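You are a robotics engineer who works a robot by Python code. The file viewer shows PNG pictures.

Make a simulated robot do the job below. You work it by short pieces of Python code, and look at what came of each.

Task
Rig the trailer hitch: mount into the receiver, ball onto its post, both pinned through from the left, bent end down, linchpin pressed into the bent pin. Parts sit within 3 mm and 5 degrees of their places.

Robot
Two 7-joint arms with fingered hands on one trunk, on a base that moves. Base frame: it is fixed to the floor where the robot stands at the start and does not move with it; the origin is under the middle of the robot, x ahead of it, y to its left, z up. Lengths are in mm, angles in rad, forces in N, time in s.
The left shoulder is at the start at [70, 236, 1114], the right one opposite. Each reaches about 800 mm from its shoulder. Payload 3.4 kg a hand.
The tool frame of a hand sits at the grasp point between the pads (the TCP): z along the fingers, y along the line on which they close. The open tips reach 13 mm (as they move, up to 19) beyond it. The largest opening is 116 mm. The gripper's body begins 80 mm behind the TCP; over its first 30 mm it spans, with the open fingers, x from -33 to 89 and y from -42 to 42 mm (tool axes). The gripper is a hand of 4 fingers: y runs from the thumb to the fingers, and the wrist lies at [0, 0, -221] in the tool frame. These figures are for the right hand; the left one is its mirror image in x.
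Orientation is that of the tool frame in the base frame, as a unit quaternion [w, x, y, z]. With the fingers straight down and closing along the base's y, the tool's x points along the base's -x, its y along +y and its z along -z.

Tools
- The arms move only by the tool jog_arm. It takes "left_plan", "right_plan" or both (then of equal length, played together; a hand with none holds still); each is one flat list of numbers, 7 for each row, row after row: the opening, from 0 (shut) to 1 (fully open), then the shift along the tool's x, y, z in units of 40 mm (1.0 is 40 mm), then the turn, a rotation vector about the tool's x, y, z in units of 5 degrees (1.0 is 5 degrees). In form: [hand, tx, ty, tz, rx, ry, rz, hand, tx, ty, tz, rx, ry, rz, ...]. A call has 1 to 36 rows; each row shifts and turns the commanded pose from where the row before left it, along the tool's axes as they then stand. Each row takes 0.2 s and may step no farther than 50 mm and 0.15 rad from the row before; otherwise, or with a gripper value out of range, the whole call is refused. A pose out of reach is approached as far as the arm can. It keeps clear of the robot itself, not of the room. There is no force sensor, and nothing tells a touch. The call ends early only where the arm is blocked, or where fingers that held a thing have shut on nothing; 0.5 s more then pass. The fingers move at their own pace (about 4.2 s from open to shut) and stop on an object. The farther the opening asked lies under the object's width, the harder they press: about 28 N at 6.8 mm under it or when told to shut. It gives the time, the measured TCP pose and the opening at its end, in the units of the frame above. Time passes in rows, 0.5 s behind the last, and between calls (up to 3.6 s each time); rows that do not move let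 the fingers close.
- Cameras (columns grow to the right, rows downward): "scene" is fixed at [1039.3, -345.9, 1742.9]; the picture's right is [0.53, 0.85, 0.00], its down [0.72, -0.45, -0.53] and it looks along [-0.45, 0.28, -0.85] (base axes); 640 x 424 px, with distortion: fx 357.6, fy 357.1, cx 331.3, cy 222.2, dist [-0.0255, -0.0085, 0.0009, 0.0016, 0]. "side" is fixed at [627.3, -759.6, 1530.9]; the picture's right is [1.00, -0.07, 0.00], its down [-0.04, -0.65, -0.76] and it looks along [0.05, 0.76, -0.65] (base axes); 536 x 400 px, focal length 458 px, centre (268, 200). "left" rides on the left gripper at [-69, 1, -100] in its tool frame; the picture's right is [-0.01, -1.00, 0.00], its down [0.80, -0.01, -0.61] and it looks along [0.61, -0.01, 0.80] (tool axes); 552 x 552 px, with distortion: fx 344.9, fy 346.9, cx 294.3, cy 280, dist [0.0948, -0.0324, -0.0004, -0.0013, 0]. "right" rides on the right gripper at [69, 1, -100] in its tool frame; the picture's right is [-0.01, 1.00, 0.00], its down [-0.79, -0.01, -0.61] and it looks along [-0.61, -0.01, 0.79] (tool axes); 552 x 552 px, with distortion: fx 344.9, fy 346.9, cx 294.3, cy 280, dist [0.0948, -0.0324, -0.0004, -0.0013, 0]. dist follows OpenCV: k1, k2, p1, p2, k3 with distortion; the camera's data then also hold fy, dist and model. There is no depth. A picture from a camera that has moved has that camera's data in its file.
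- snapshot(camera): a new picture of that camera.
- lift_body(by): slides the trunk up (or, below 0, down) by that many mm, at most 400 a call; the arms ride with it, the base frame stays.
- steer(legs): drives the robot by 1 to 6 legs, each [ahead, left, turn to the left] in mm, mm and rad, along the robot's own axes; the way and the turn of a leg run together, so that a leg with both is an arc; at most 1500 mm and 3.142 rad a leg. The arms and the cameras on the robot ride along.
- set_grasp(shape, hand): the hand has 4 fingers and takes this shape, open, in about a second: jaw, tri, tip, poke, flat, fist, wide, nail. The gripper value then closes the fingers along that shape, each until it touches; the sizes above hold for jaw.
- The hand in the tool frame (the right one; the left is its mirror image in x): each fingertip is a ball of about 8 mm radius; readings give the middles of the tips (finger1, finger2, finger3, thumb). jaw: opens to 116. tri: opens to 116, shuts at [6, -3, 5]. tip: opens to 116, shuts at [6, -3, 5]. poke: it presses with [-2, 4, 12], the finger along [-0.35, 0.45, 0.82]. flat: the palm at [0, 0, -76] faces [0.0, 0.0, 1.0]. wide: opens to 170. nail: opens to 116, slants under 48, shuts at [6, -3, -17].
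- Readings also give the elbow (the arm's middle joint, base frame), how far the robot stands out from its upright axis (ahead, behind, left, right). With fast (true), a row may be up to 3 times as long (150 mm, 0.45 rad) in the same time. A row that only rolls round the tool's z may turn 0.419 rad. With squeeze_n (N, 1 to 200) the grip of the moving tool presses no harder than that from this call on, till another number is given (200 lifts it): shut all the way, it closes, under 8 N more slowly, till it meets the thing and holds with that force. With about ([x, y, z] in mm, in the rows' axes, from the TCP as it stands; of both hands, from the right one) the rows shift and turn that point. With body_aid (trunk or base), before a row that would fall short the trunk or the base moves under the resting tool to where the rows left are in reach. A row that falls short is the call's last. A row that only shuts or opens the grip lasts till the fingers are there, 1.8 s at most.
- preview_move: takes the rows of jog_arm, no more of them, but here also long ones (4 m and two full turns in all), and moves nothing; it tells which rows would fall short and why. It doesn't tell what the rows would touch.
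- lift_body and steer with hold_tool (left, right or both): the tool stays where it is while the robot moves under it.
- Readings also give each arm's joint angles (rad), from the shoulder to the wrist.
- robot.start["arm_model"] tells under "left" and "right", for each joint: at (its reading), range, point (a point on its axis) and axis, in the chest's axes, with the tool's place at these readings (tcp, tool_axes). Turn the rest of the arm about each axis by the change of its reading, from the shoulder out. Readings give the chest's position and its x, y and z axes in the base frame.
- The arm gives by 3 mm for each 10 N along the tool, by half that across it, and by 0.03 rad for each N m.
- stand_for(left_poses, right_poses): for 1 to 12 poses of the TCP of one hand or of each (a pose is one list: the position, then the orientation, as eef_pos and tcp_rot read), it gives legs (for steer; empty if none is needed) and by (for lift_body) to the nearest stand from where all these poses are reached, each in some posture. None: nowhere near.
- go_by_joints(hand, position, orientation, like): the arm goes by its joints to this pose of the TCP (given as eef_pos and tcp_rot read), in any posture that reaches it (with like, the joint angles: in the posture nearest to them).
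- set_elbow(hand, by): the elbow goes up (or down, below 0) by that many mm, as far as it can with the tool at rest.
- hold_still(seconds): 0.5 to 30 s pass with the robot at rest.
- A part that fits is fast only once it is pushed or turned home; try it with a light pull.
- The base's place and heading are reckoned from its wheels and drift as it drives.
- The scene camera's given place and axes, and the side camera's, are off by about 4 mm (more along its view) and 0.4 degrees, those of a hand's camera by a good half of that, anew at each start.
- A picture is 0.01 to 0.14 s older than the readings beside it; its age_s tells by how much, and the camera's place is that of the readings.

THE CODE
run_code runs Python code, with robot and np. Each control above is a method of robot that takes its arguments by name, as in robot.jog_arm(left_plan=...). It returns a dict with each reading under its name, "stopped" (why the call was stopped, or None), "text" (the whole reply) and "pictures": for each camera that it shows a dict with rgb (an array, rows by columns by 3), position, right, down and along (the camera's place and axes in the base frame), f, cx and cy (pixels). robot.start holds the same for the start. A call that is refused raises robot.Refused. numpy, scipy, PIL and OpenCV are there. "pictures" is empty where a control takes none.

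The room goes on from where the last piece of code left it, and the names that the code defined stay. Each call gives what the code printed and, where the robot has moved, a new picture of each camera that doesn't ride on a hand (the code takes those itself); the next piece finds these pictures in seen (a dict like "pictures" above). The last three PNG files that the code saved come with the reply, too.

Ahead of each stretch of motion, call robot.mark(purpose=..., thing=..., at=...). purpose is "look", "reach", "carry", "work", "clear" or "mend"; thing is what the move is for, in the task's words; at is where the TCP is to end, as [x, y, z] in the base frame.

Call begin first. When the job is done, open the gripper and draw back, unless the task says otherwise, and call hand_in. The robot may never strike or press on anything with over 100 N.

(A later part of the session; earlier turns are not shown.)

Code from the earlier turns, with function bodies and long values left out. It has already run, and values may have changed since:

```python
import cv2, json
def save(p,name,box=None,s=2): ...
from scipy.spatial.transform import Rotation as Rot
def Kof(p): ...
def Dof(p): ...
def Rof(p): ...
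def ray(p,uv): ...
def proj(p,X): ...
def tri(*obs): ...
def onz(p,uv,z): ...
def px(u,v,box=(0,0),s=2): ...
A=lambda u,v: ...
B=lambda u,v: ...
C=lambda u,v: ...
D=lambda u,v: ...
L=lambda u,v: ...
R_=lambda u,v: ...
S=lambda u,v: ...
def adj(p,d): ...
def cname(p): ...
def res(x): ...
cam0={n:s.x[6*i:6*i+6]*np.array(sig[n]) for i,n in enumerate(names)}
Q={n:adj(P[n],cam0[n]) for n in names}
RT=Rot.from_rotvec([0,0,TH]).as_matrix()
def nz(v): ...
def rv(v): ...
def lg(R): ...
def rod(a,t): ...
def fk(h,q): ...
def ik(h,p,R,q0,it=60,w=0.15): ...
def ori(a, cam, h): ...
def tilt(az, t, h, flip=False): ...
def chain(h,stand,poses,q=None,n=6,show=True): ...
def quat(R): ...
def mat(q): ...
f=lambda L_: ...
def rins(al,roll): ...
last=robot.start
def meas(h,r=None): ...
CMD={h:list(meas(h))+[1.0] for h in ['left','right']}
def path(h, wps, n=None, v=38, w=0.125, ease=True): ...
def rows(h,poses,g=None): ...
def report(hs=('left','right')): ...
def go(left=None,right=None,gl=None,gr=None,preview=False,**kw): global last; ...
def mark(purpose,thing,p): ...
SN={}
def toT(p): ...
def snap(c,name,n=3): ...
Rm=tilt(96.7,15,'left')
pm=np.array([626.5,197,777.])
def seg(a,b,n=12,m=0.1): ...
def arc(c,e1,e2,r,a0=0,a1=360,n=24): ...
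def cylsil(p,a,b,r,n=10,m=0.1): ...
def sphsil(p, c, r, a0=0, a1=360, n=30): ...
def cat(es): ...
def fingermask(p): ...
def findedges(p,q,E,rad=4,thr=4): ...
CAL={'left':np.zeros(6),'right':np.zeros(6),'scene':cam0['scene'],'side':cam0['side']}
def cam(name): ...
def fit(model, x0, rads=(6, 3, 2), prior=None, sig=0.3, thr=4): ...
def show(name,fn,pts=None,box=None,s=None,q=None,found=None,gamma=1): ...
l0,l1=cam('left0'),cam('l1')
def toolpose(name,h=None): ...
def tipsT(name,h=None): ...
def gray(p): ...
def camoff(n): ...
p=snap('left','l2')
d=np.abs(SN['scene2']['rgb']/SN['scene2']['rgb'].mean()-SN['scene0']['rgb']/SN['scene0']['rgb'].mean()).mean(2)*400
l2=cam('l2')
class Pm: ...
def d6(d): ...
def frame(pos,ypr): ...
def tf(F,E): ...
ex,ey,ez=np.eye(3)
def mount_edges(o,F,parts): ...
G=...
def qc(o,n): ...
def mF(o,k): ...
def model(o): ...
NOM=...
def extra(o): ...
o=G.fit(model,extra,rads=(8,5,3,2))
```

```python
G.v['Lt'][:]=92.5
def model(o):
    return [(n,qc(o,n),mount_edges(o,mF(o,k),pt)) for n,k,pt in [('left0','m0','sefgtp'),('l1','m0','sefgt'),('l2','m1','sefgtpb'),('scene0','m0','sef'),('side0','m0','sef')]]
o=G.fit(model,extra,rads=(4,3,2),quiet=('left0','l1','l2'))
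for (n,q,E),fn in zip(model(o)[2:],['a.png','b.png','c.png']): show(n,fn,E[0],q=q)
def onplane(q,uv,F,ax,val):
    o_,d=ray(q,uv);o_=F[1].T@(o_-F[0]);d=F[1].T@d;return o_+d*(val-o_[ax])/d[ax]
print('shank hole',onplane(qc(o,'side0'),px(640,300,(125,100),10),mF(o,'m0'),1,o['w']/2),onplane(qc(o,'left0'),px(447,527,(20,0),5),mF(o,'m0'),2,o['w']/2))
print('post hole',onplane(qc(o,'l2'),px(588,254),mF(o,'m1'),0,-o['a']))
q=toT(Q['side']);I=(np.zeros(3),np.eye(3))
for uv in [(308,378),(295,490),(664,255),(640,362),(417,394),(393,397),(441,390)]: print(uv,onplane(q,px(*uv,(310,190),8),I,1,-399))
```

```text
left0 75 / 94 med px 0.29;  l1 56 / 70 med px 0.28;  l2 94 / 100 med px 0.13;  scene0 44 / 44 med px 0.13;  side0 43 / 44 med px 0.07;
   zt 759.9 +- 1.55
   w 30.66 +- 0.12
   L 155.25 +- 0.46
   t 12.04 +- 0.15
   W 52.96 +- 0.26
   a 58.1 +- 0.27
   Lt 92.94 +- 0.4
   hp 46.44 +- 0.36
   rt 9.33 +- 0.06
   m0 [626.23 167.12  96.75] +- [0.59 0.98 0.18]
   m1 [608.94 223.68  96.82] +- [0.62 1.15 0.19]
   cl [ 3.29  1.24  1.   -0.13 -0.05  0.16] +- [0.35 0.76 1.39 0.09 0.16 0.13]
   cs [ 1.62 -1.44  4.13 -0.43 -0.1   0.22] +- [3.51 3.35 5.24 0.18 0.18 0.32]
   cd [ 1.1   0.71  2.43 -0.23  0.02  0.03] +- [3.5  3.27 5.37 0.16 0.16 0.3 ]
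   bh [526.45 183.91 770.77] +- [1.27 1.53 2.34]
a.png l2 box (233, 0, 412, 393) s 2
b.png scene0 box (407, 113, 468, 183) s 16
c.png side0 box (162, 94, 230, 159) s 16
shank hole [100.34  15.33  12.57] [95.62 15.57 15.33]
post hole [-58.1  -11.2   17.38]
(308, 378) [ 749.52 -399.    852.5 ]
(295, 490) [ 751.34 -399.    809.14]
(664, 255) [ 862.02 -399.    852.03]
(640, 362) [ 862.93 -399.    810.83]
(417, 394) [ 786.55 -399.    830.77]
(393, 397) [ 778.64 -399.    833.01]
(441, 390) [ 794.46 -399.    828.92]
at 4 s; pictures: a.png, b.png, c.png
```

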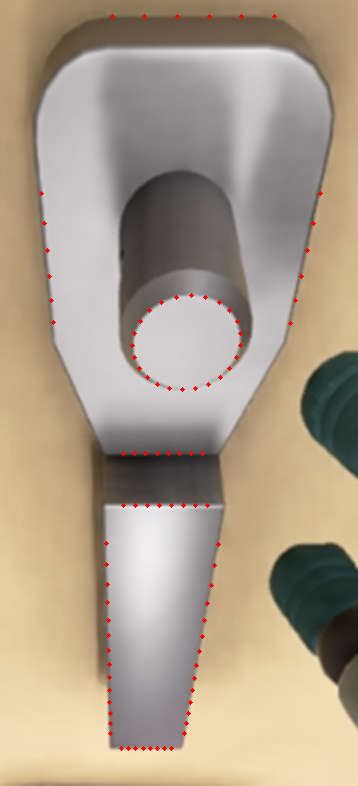

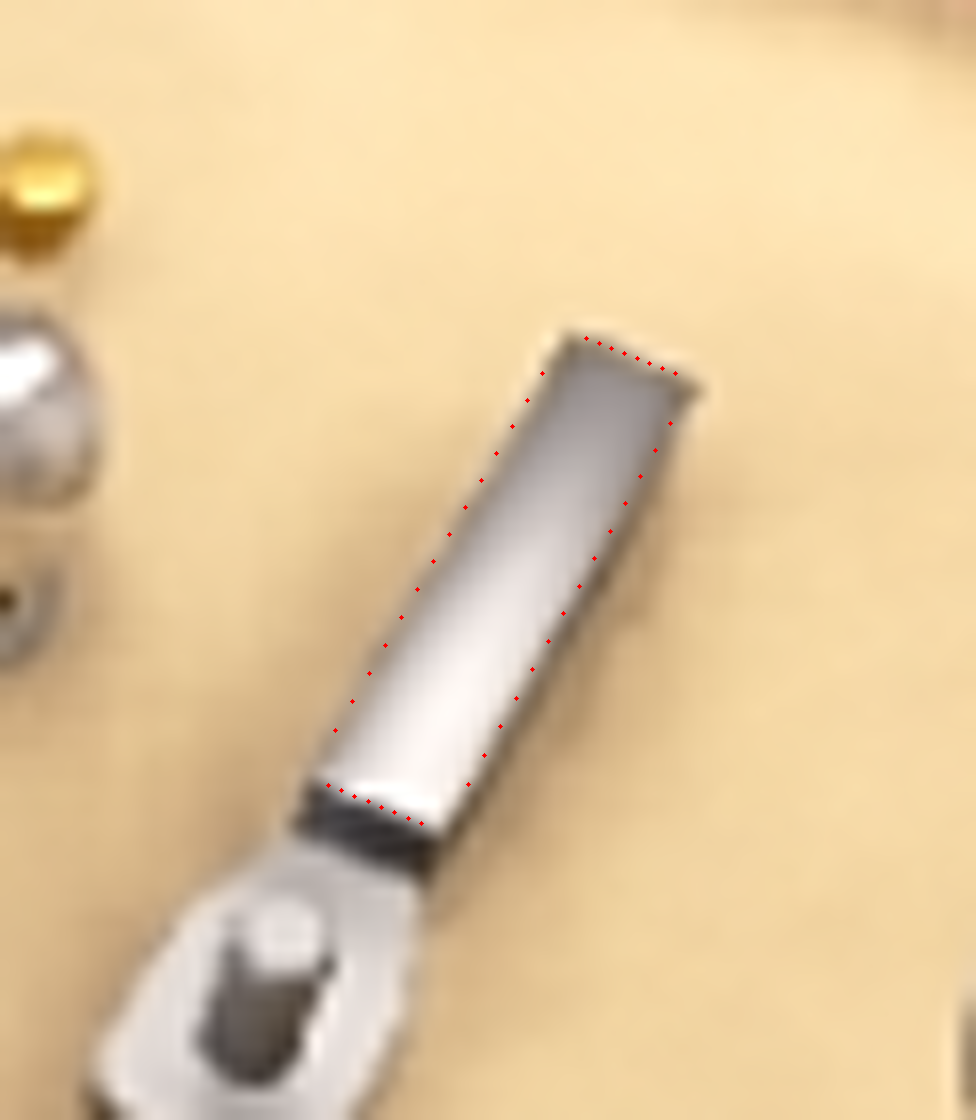

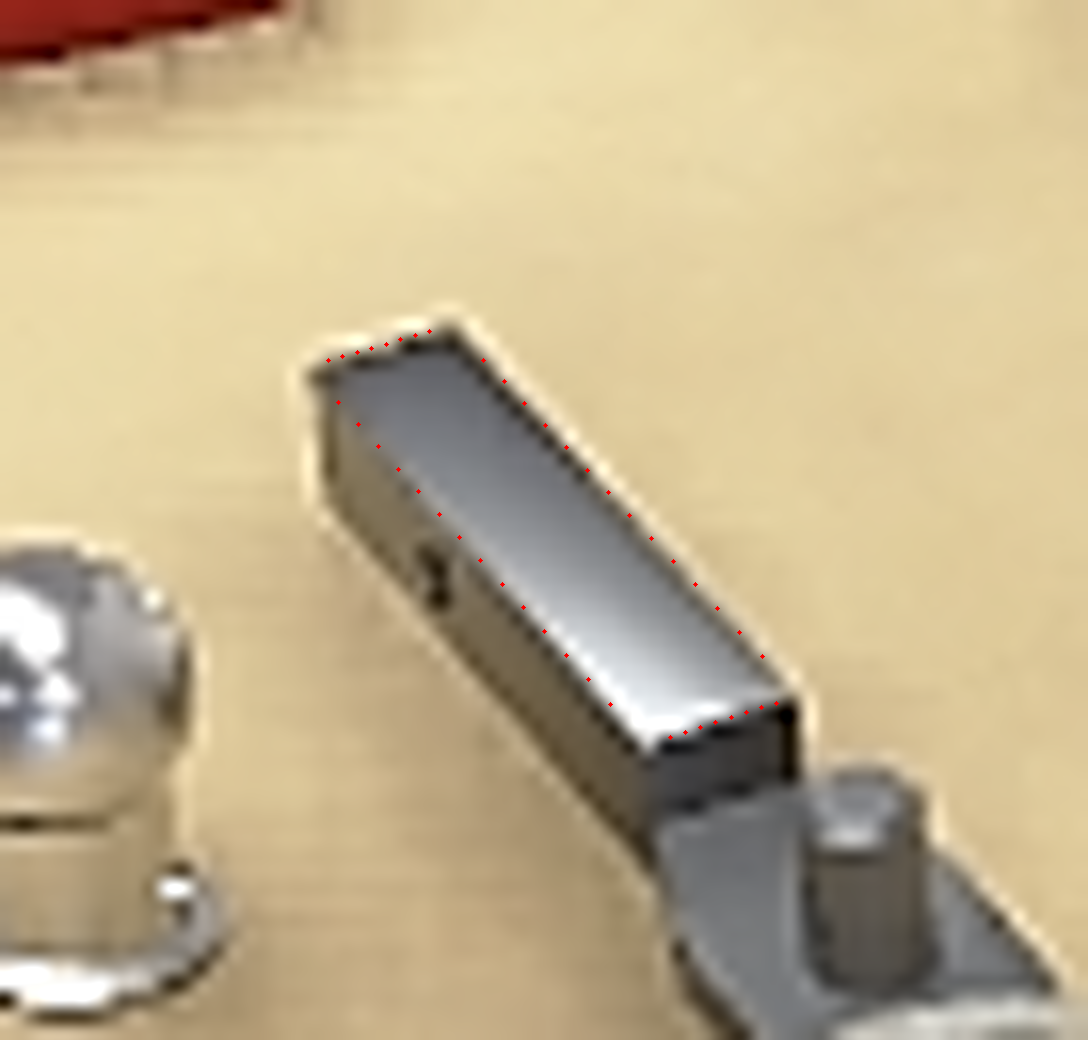

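```python
MO=dict(o);CAL['left']=d6(o['cl']);CAL['scene']=d6(o['cs']);CAL['side']=d6(o['cd'])
F=mF(o,'m1');Rm=tilt(96.8,15,'left');pm=F[0]+F[1]@[27,0,16.5]-Rm[:,2]*4;print(pm)
mark('reach','mount',pm)
pa=path('left',[(pm-Rm[:,2]*35,Rm),(pm,Rm)],v=28)
r=go(left=pa,gl=0.45)
p=snap('left','l3')
E=mount_edges(o,F,'sefgtp');show('l3','a.png',E[0],box=(0,0,552,552))
camoff('l3')
```

```text
[605.86 249.46 780.26]
left at [604.41 251.24 780.4 ] off [-1.45  1.78  0.14] rot off deg [-0.01  0.07  0.07] w 51.9 q [ 1.57  1.08 -1.94  1.43 -1.7   1.4  -2.27] elbow [ 372.  356. 1100.]
t 6.0 stopped None chest [   3.     -0.82 1112.8 ]
a.png l3 box (0, 0, 552, 552) s 2
l3 cam in read [-68.95  -0.62 -99.33] in cmd [-67.05  -1.64 -98.96] in fk [-68.96   2.15 -97.96] fk-read [-2.36 -0.75  1.19] [[-0.008, -1.0, 0.0018], [0.7943, -0.0074, -0.6075], [0.6074, -0.0034, 0.7944]]
at 6 s; pictures: scene, side, a.png
```

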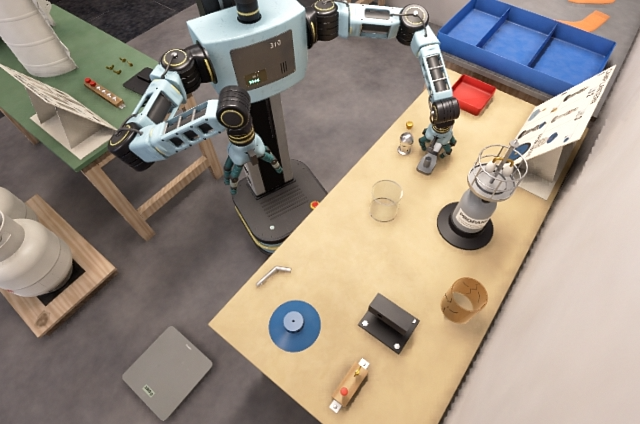

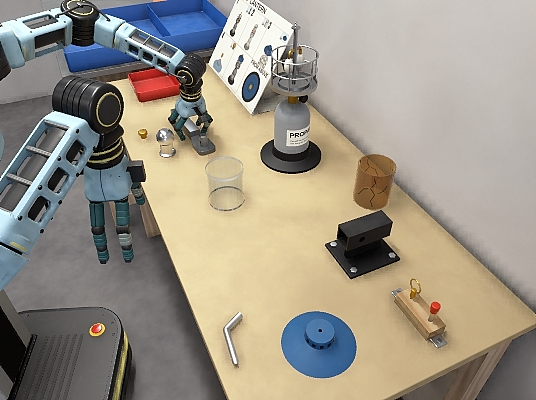

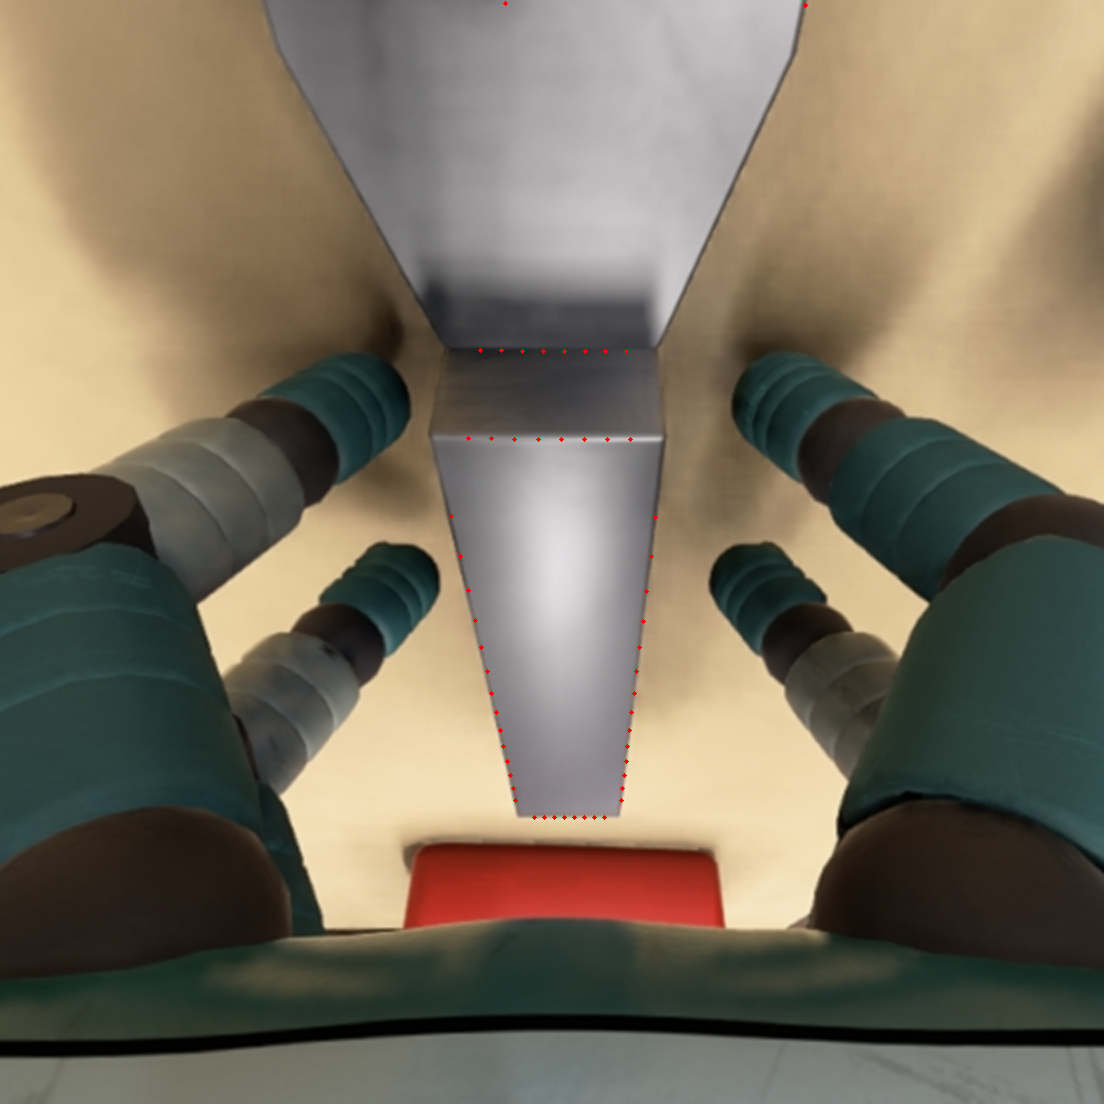

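```python
def orth(R): u,_,vt=np.linalg.svd(R);return u@vt
def tcpof(q,h):
    R=orth(Rof(q).T)@orth(Rof(NOM[h]));return q['position']-R@NOM[h]['position'],R
def true(h,pr=True):
    p,R=tcpof(toT(robot.snapshot(camera=h)['pictures'][h]),h)
    if pr: print(h,'true',p,'off',p-CMD[h][0],np.degrees(lg(R@CMD[h][1].T)))
    return p,R
true('left')
pm2=pm+[2.6,-1.2,0]
r=go(left=[(pm2,Rm)]*7,gl=0)
true('left');print(last['left_fingertips'])
p=snap('left','l4');show('l4','a.png',E[0],box=(0,0,552,552))
```

```text
left true [602.91 251.01 780.09] off [-2.95  1.54 -0.18] [0.06 0.06 0.02]
left at [607.38 249.48 780.2 ] off [-1.08  1.21 -0.06] rot off deg [ 0.08  0.18 -0.18] w 27.0 q [ 1.57  1.07 -1.94  1.41 -1.7   1.4  -2.28] elbow [ 375.  352. 1101.]
t 7.7 stopped None chest [   2.82   -0.75 1112.8 ]
left true [605.67 249.54 779.55] off [-2.79  1.28 -0.72] [ 0.02  0.19 -0.15]
[[-18.8, 20.9, 4.2], [19.1, 21.3, 3.7], [19.4, -20.0, 4.6], [-19.0, -20.5, 3.9]]
a.png l4 box (0, 0, 552, 552) s 2
at 8 s; pictures: scene, side, a.png
```

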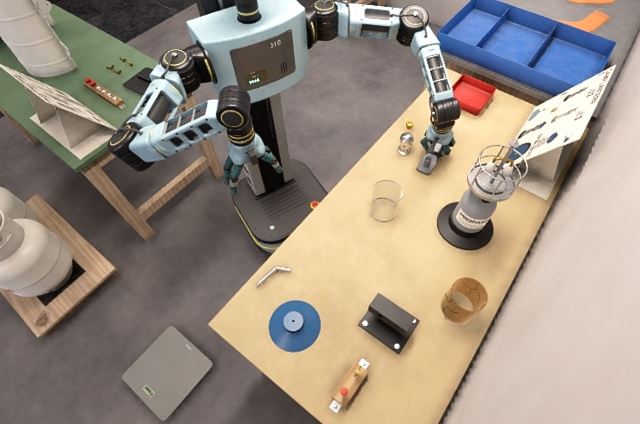

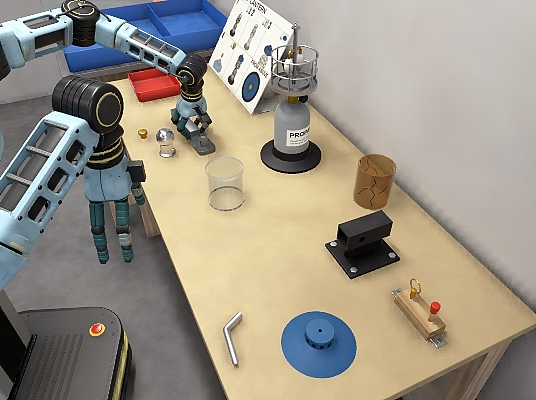

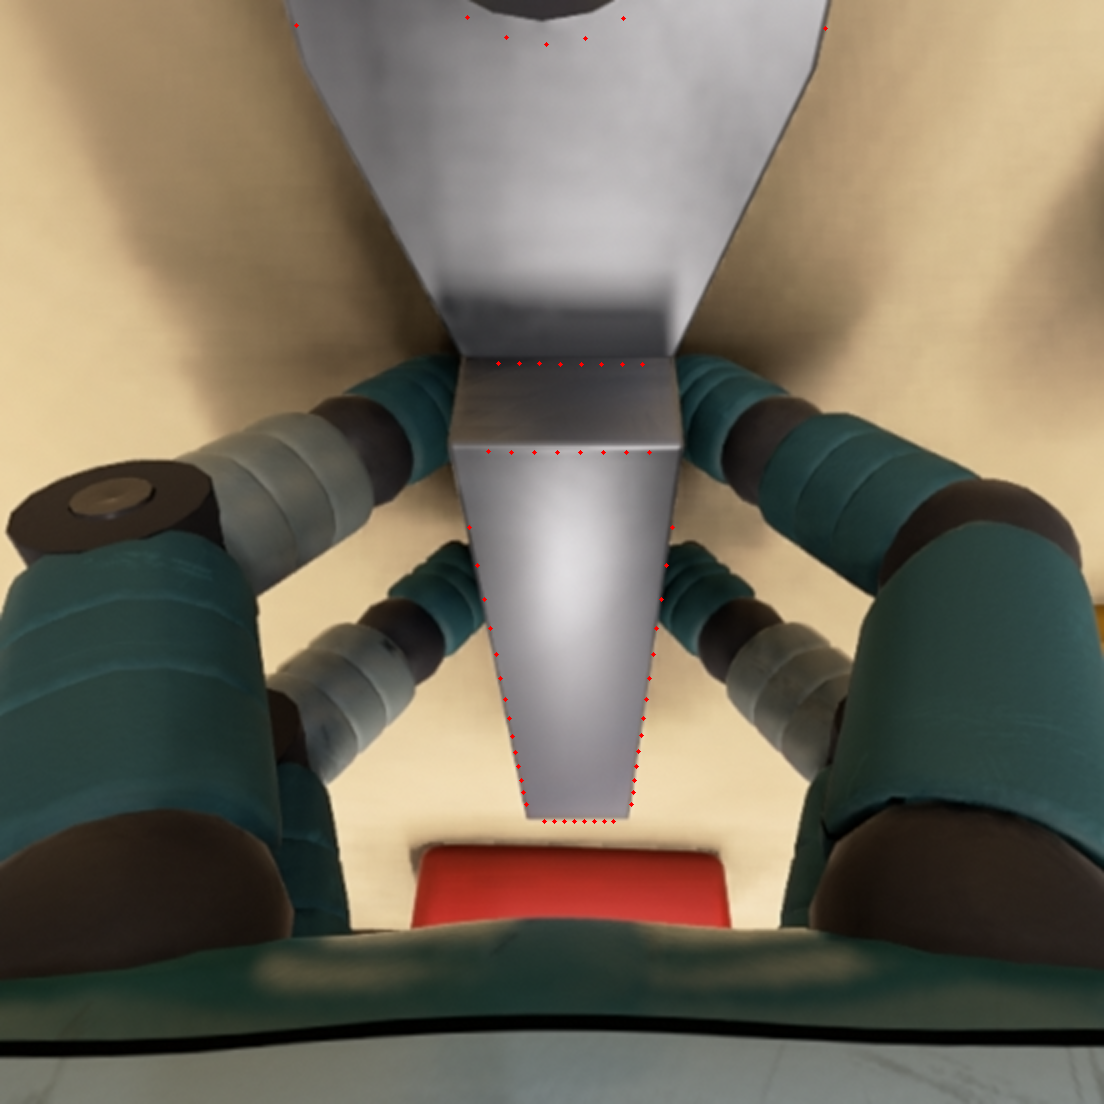

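```python
def asif(st,p,R):
    Rs=rv([0,0,np.radians(st[3])]);return RT.T@(Rs.T@(np.array(p,float)-[st[0],st[1],st[2]-1113])),RT.T@Rs.T@R
def prev(h,poses):
    pl,_=rows(h,poses);r=robot.preview_move(**{h+'_plan':pl});print(h,r['text'].split('\n'+h+' fingertips')[0])
LP=[('up',[760,100,930],tilt(110,15,'left')),('carry',[600,-250,950],tilt(45,15,'left')),('ins0',[605,-380,840],tilt(0,15,'left')),('ins1',[720,-380,840],tilt(0,15,'left')),('up',[700,-380,930],tilt(0,15,'left')),('via',[680,-100,920],tilt(70,5,'left')),('ball',[515,194,820],tilt(144,0,'left')),('via',[680,-100,960],tilt(110,0,'left')),('post',[632,-380,886],tilt(90,0,'left'))]
RP=[('obs',[755,-510,895],tilt(90,25,'right')),('via',[520,-430,850],tilt(30,0,'right')),('bent',[498,-419,772],tilt(30,0,'right')),('via',[560,-350,900],tilt(30,0,'right')),('bins0',[825,-252,840],tilt(37,0,'right')),('via',[760,-500,930],tilt(20,20,'right')),('red',[826,-599,840],tilt(15,50,'right')),('via',[780,-500,920],tilt(50,10,'right')),('rins0',[632,-310,862],rins(50,0)),('rins1',[632,-365,862],rins(50,0)),('via',[760,-500,930],tilt(180,0,'right')),('linch',[816,-561,805],tilt(-90,0,'right')),('lins',[785,-429,880],tilt(-90,0,'right'))]
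for st in [(300,-295,1170,-2),(300,-295,1210,-2)]:
    print(st)
    for h,L_ in (('left',LP),('right',RP)):
        prev(h,[asif(st,p,R) for n,p,R in L_])
        o_=chain(h,st,L_,show=False);print(' '.join(f"{n[0]}:{m:.2f}" if e<1 else f"{n[0]}:X{e:.0f}" for n,(e,m) in zip(L_,o_)))
```

```text
(300, -295, 1170, -2)
left every row is in reach
up:0.43 carry:0.22 ins0:0.33 ins1:0.06 up:0.05 via:0.26 ball:0.29 via:0.27 post:0.45
right right hand would fall short: row 2, 3 (row 2: joint 4 at its end (1 is at the shoulder); short by 71.0 mm and 0.314 rad; another posture of the arm reaches the last pose; with body_aid the robot looks for a place from which the rows are in reach)
obs:0.71 via:X53 bent:0.06 via:0.15 bins0:0.26 via:0.37 red:0.17 via:0.56 rins0:0.11 rins1:0.27 via:0.52 linch:0.50 lins:0.58
(300, -295, 1210, -2)
left every row is in reach
up:0.50 carry:0.24 ins0:0.33 ins1:0.08 up:0.09 via:0.29 ball:0.40 via:0.28 post:0.44
right right hand would fall short: row 2 (row 2: joint 4 at its end (1 is at the shoulder); short by 11.0 mm and 0.052 rad; another posture of the arm reaches the last pose; with body_aid the robot looks for a place from which the rows are in reach)
obs:0.77 via:X2 bent:0.18 via:0.19 bins0:0.21 via:0.40 red:0.15 via:0.54 rins0:0.11 rins1:0.26 via:0.49 linch:0.48 lins:0.54
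at 8 s; pictures: scene, side
```

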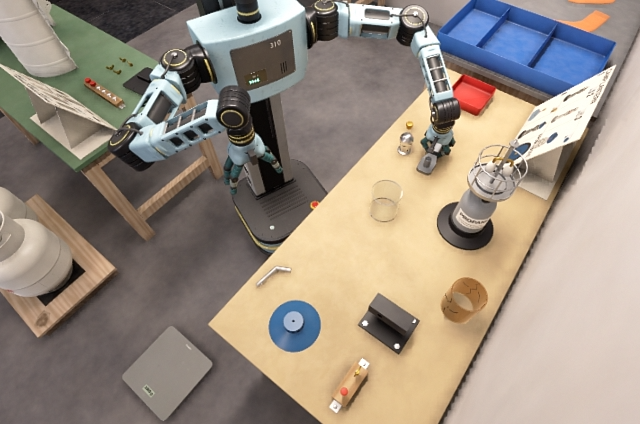

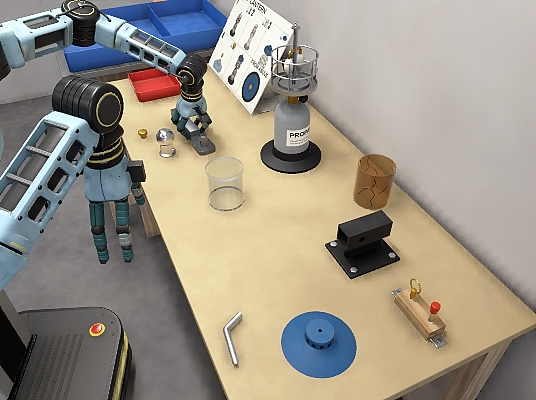

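```python
mark('carry','mount',[718,-380,840])
r=robot.lift_body(by=100);last=r;print(r['text'])
for h in CMD: CMD[h][0]=CMD[h][0]+[0,0,100];true(h)
p=snap('left','l5');save(np.hstack([SN['l4']['rgb'][:,150:420],p['rgb'][:,150:420]]),'a.png')
```

```text
time: 9.6
left_eef_pos: [479.5, 449.7, 879.1]
left_tcp_rot: [-0.111, 0.514, 0.848, 0.066]
left_gripper_width: 27.0
left_shape: jaw
left_fingertips: [[-18.8, 20.9, 4.2], [19.1, 21.3, 3.7], [19.4, -20.0, 4.6], [-19.0, -20.5, 3.9]]
left_joint angles: [1.593, 1.075, -1.963, 1.426, -1.682, 1.395, -2.276]
left_elbow: [224.8, 464.0, 1204.0]
right_eef_pos: [430.6, -199.3, 1105.7]
right_tcp_rot: [-0.002, 0.0, 1.0, 0.0]
right_gripper_width: 115.9
right_shape: jaw
right_fingertips: [[19.2, 66.1, 5.0], [-17.9, 65.9, 5.4], [-18.2, -65.6, 5.0], [19.1, -65.6, 5.2]]
right_joint angles: [1.424, 0.862, -1.023, 1.936, -1.504, 2.012, 2.634]
right_elbow: [265.6, -426.0, 1198.5]
trunk travel left (down, up): [-721.0, 219.0]
robot x, y, heading: [0.1, -0.6, 0.0]
stands out: [557.0, 263.0, 534.0, 499.0]
chest position: [6.8, 2.6, 1212.1]
chest axes: [[1.0, 0.0, -0.0052], [0.0, 1.0, -0.0026], [0.0052, 0.0026, 1.0]]
left true [607.81 250.9  879.3 ] off [-0.65  2.64 -0.96] [-0.27  0.26 -0.06]
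right true [ 330.6  -338.71 1106.55] off [ 0.58  1.99 -0.65] [-0.28  0.21 -0.04]
at 10 s; pictures: scene, side, a.png
```

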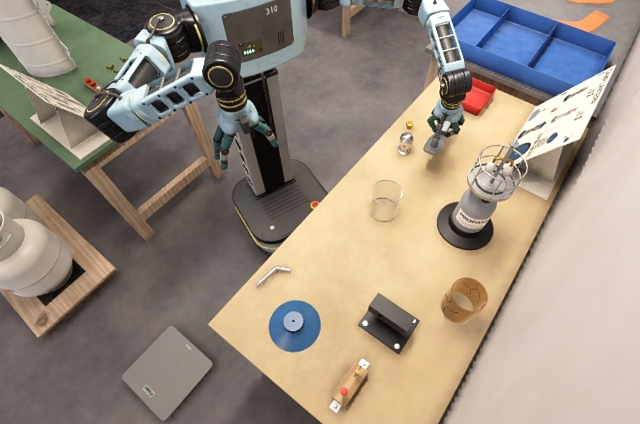

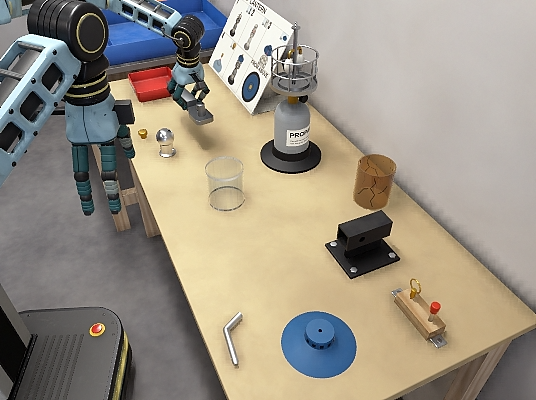

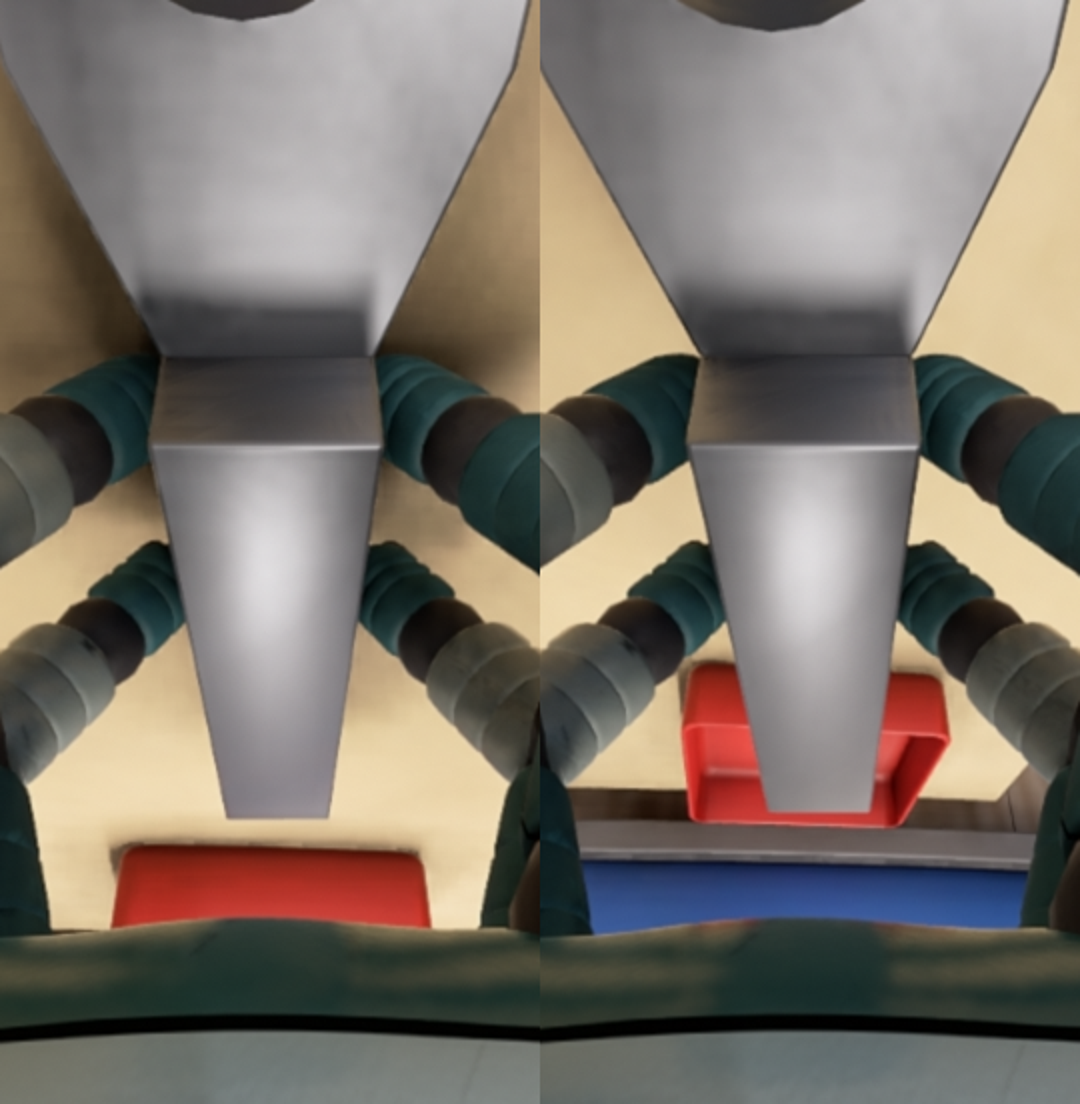

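```python
st=(300,-295,1113,-2)
pl=asif(st,[575,-350,905],tilt(8,15,'left'));pr=asif(st,[755,-520,935],tilt(90,25,'right'))
print(pl[0],pr[0])
a=path('left',[([500,130,915],tilt(62,15,'left')),pl],v=36);b=path('right',[pr],n=len(a))
r=go(left=a,right=b,preview=True)
if 'every row' in r['text']:
    r=go(left=a,right=b)
    snap('left','l6');snap('right','r6');save(np.hstack([SN['l6']['rgb'],SN['r6']['rgb']]),'a.png',s=1.5)
    print(RT@[300,-295,0],last['stands out'])
```

```text
[ 242.6  -140.69  905.  ] [ 358.22 -359.63  935.  ]
18 rows: every row is in reach
left fingertips at the last pose, as now bent (base frame): [[262.0, -69.0, 897.0], [298.0, -63.0, 906.0], [291.0, -22.0, 906.0], [255.0, -29.0, 897.0]]
right fingertips at the last pose, as now bent (base frame): [[396.0, -228.0, 923.0], [395.0, -193.0, 939.0], [527.0, -189.0, 939.0], [528.0, -223.0, 923.0]]
left at [ 241.25 -139.03  905.8 ] off [-1.35  1.66  0.8 ] rot off deg [0.37 0.26 0.11] w 27.0 q [ 1.55  0.01 -1.87  2.1  -1.93  1.5  -2.38] elbow [ 396.   75. 1202.]
right at [ 356.16 -360.89  935.1 ] off [-2.06 -1.27  0.1 ] rot off deg [-0.05 -0.11  0.05] w 115.9 q [ 1.03  1.09 -1.15  1.81 -1.46  1.31  0.58] elbow [  25. -509. 1146.]
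t 14.5 stopped None chest [   2.7    -2.74 1211.6 ]
[ 385.2  -169.24    0.  ] [538.0, 263.0, 294.0, 540.0]
at 15 s; pictures: scene, side, a.png
```

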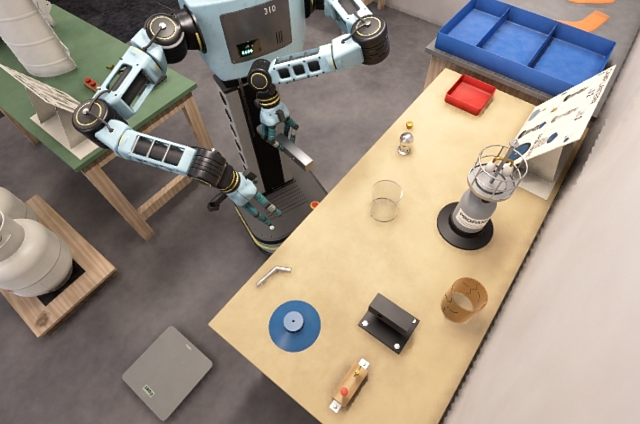

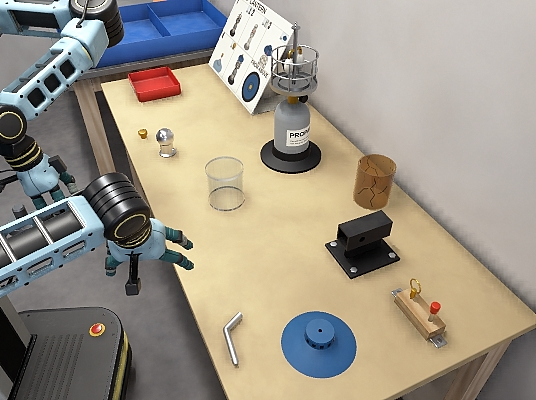

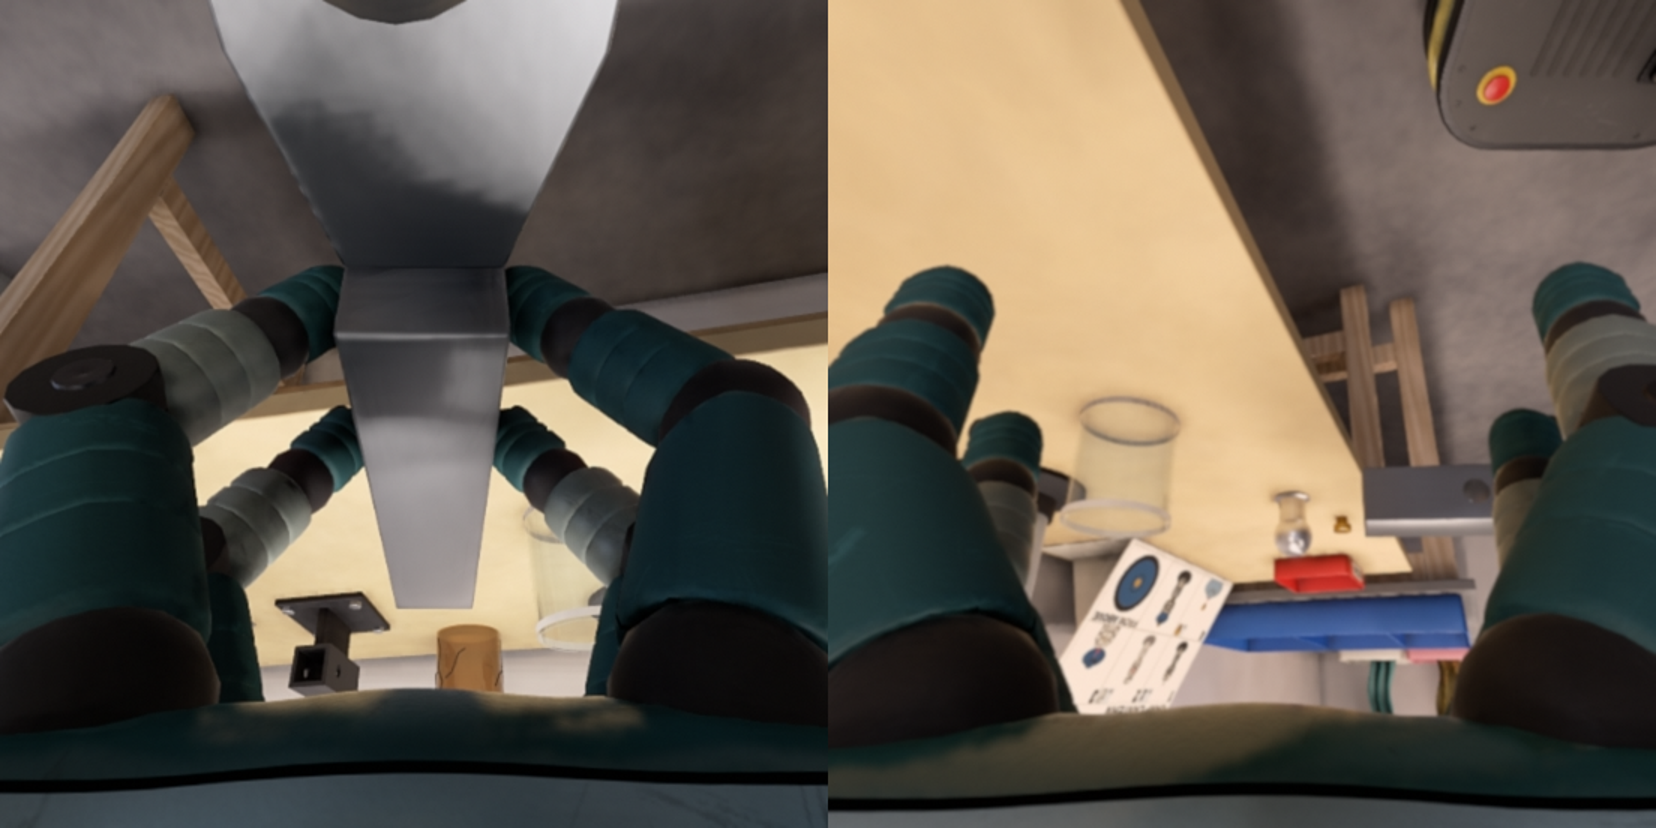

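```python
th=np.radians(18.8);d=rv([0,0,-th/2])@RT@[300,-295,0]/np.sinc(th/2/np.pi)
def ride(before,after):
    for h in CMD:
        Rz=rv([0,0,after[2]-before[2]]);b=RT.T@[before[0],before[1],0];a=RT.T@[after[0],after[1],0]
        CMD[h][0]=Rz@(CMD[h][0]-b)+a;CMD[h][1]=Rz@CMD[h][1]
b4=last['robot x, y, heading']
r=robot.steer(legs=[[float(d[0]),float(d[1]),float(th)]]);last=r;print(r['text'])
ride(b4,last['robot x, y, heading']);report();true('left');true('right')
snap('left','l7');snap('right','r7');snap('side','side7');snap('scene','scene7')
save(SN['l7'],'a.png');save(SN['r7'],'b.png')
```

```text
time: 17.9
left_eef_pos: [658.8, -124.6, 906.6]
left_tcp_rot: [-0.034, 0.961, 0.246, 0.124]
left_gripper_width: 27.0
left_shape: jaw
left_fingertips: [[-18.8, 20.9, 4.2], [19.1, 21.3, 3.7], [19.4, -20.0, 4.6], [-19.0, -20.5, 3.9]]
left_joint angles: [1.555, 0.01, -1.869, 2.105, -1.932, 1.501, -2.386]
left_elbow: [641.5, 141.9, 1200.4]
right_eef_pos: [889.1, -223.6, 936.3]
right_tcp_rot: [-0.124, 0.802, -0.556, -0.177]
right_gripper_width: 115.9
right_shape: jaw
right_fingertips: [[19.2, 66.1, 5.0], [-17.9, 65.9, 5.4], [-18.2, -65.6, 5.0], [19.1, -65.6, 5.2]]
right_joint angles: [1.035, 1.094, -1.148, 1.806, -1.457, 1.314, 0.578]
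right_elbow: [726.2, -547.1, 1146.4]
trunk travel left (down, up): [-719.0, 221.0]
robot x, y, heading: [386.7, -169.3, 0.32]
stands out: [538.0, 263.0, 294.0, 540.0]
chest position: [389.6, -169.1, 1213.3]
chest axes: [[0.9485, 0.3169, -0.0033], [-0.3169, 0.9485, 0.0014], [0.0036, -0.0003, 1.0]]
left at [ 571.62 -350.42  906.6 ] off [-4.23  1.79  1.6 ] rot off deg [0.22 0.26 0.41] w 27.0 q [ 1.55  0.01 -1.87  2.1  -1.93  1.5  -2.39] elbow [ 650.  -95. 1200.]
right at [ 751.75 -524.75  936.3 ] off [-2.71 -1.08  1.3 ] rot off deg [-0.03 -0.12  0.17] w 115.9 q [ 1.03  1.09 -1.15  1.81 -1.46  1.31  0.58] elbow [ 485. -769. 1146.]
t 17.9 stopped None chest [ 304.16 -296.43 1213.3 ]
left true [ 570.18 -348.64  905.86] off [-5.67  3.57  0.86] [0.28 0.18 0.33]
right true [ 753.96 -523.91  936.  ] off [-0.51 -0.24  1.  ] [ 0.07 -0.06  0.25]
at 18 s; pictures: scene, side, a.png, b.png
```

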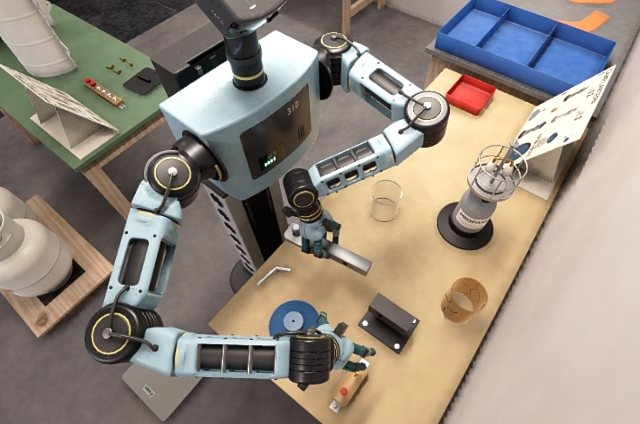

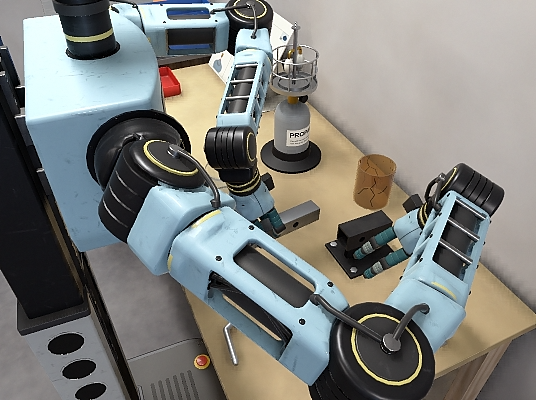

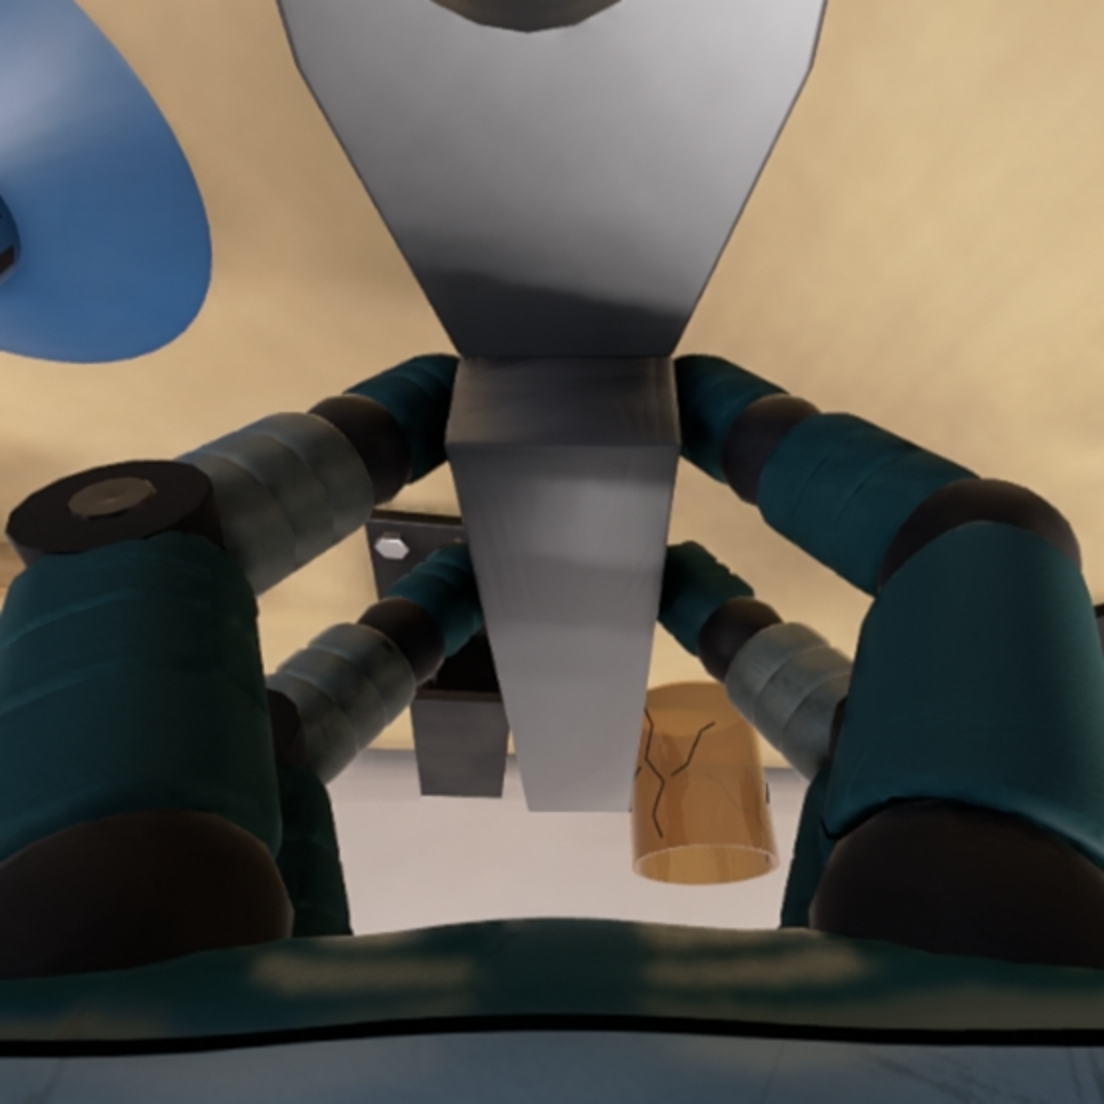

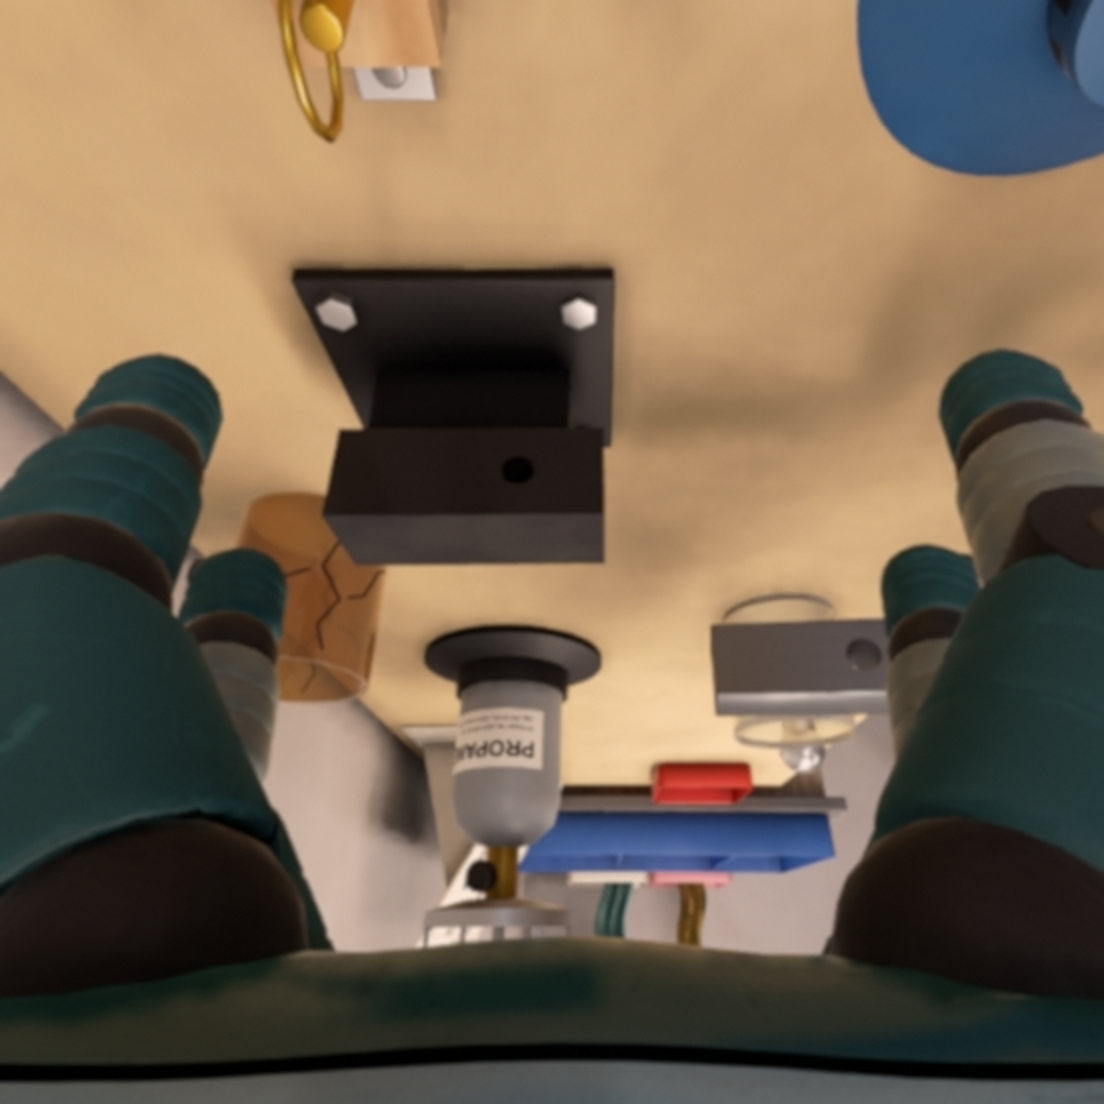

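```python
OLD={'left0','l1','l2','l3','l4','l5','l6','r6','right0'}
def qc(o,n):
    c=SN[n]['cam'];k={'left':'cl','right':'cr','scene':'cs','side':'cd'}[c]
    q=adj(SN[n],(d6(o[k]) if k in o else CAL[c])+(d6(o[n]) if n in o else 0))
    if (n in OLD or c in('scene','side')) and 'odo' in o:
        Rz=rv([0,0,np.radians(o['odo'][2])]);c0=np.array([300,-295,0.])
        q['position']=Rz@(q['position']-c0)+c0+[o['odo'][0],o['odo'][1],0]
        for a in('right','down','along'): q[a]=Rz@q[a]
    return q
def handF(o,n):
    h=SN[n]['cam'];q=qc(o,n);k='c'+h[0];c=adj(NOM[h],d6(o[k]) if k in o else CAL[h])
    R=Rof(q).T@Rof(c);return q['position']-R@c['position'],R
def comp(A_,B_): return A_[0]+A_[1]@B_[0],A_[1]@B_[1]
def inv(A_): return -A_[1].T@A_[0],A_[1].T
def dF(F0,d): return comp(F0,frame(d[:3],d[3:]))
MH0=comp(inv((pm,Rm)),mF(MO,'m1'))
def recF(o): return frame(o['rec'][:3],[o['rec'][3],0,0])
def rec_edges(o,parts):
    h=o['ro']/2;Ln=o['RL'];E=[];z0=o['zt']-o['rec'][2];z1=z0+o['pt'];x0,x1,pw=o['px0'],o['px1'],o['pw']
    d={'tr':([0,-h,h],[Ln,-h,h],14),'tl':([0,h,h],[Ln,h,h],14),'br':([0,-h,-h],[Ln,-h,-h],14),'bl':([0,h,-h],[Ln,h,-h],14),'tf':([0,-h,h],[0,h,h],8),'tb':([Ln,-h,h],[Ln,h,h],8),'bf':([0,-h,-h],[0,h,-h],8),
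       'fr':([0,-h,-h],[0,-h,h],8),'fl':([0,h,-h],[0,h,h],8),'kr':([Ln,-h,-h],[Ln,-h,h],8),'kl':([Ln,h,-h],[Ln,h,h],8),
       'pr0':([x0,-pw,z0],[x1,-pw,z0],12),'pl0':([x0,pw,z0],[x1,pw,z0],12),'pf0':([x0,-pw,z0],[x0,pw,z0],12),'pr1':([x0,-pw,z1],[x1,-pw,z1],12),'pl1':([x0,pw,z1],[x1,pw,z1],12),'pf1':([x0,-pw,z1],[x0,pw,z1],12),'pb1':([x1,-pw,z1],[x1,20,z1],10),'pb1l':([x1,pw,z1],[x1,-20,z1],10)}
    for k in parts.split():
        if k=='hr': E.append(arc([o['hx'],-h,0],ex,ez,o['hr'],n=16))
        elif k=='hl': E.append(arc([o['hx'],h,0],ex,ez,o['hr'],n=16))
        else: E.append(seg(*d[k]))
    return tf(recF(o),cat(E))
def mside(o,F,x0=92,x1=None,hole=True,end=True):
    w=o['w']/2;H=o['w'];Ln=o['L'];x1=x1 or Ln
    E=[seg([x0,-w,0],[x1,-w,0],10),seg([x0,w,H],[x1,w,H],10),seg([x0,-w,H],[x1,-w,H],10)]
    if end: E+=[seg([Ln,-w,0],[Ln,-w,H],8),seg([Ln,-w,H],[Ln,w,H],4,.25)]
    if hole: E+=[arc([o['mx'],-w,w],ex,ez,o['mr'],n=16)]
    return tf(F,cat(E))
r7=cam('r7');I=(np.zeros(3),np.eye(3))
for uv in [(613,268),(294,270)]: print(onz(r7,px(*uv),760))
for uv in [(604,513),(603,430),(324,514),(340,431),(517,469)]: print(onplane(r7,px(*uv),I,1,-400))
print(tri((r7,px(604,513)),(cam('l7'),px(410,698))),tri((r7,px(324,514)),(cam('l7'),px(422,795))),tri((r7,px(355,563)),(cam('l7'),px(502,798))))
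Fm=comp(handF({},'l7'),MH0)
for uv in [(711,625),(716,692),(863,654)]: print(onplane(r7,px(*uv),Fm,1,-15.4))
show('r7','a.png',box=(130,120,460,380),gamma=0.6);show('l7','b.png',box=(160,230,360,420),gamma=0.6);show('l6','c.png',box=(170,380,280,470),gamma=0.6)
```

```text
[ 744.84 -430.39  760.  ]
[ 874.01 -429.12  760.  ]
[ 749.36 -400.    857.03]
[ 749.33 -400.    817.22]
[ 856.77 -400.    856.84]
[ 856.97 -400.    817.38]
[ 783.99 -400.    836.26]
(array([ 749.31, -394.66,  853.82]), array([0.06, 0.06])) (array([ 859.44, -394.42,  854.28]), array([0.79, 0.79])) (array([ 860.71, -352.18,  853.92]), array([0.81, 0.81]))
[157.32 -15.4   -3.69]
[157.75 -15.4   26.22]
[ 97.24 -15.4   12.46]
a.png r7 box (130, 120, 460, 380) s 3
b.png l7 box (160, 230, 360, 420) s 5
c.png l6 box (170, 380, 280, 470) s 10
at 18 s; pictures: a.png, b.png, c.png
```

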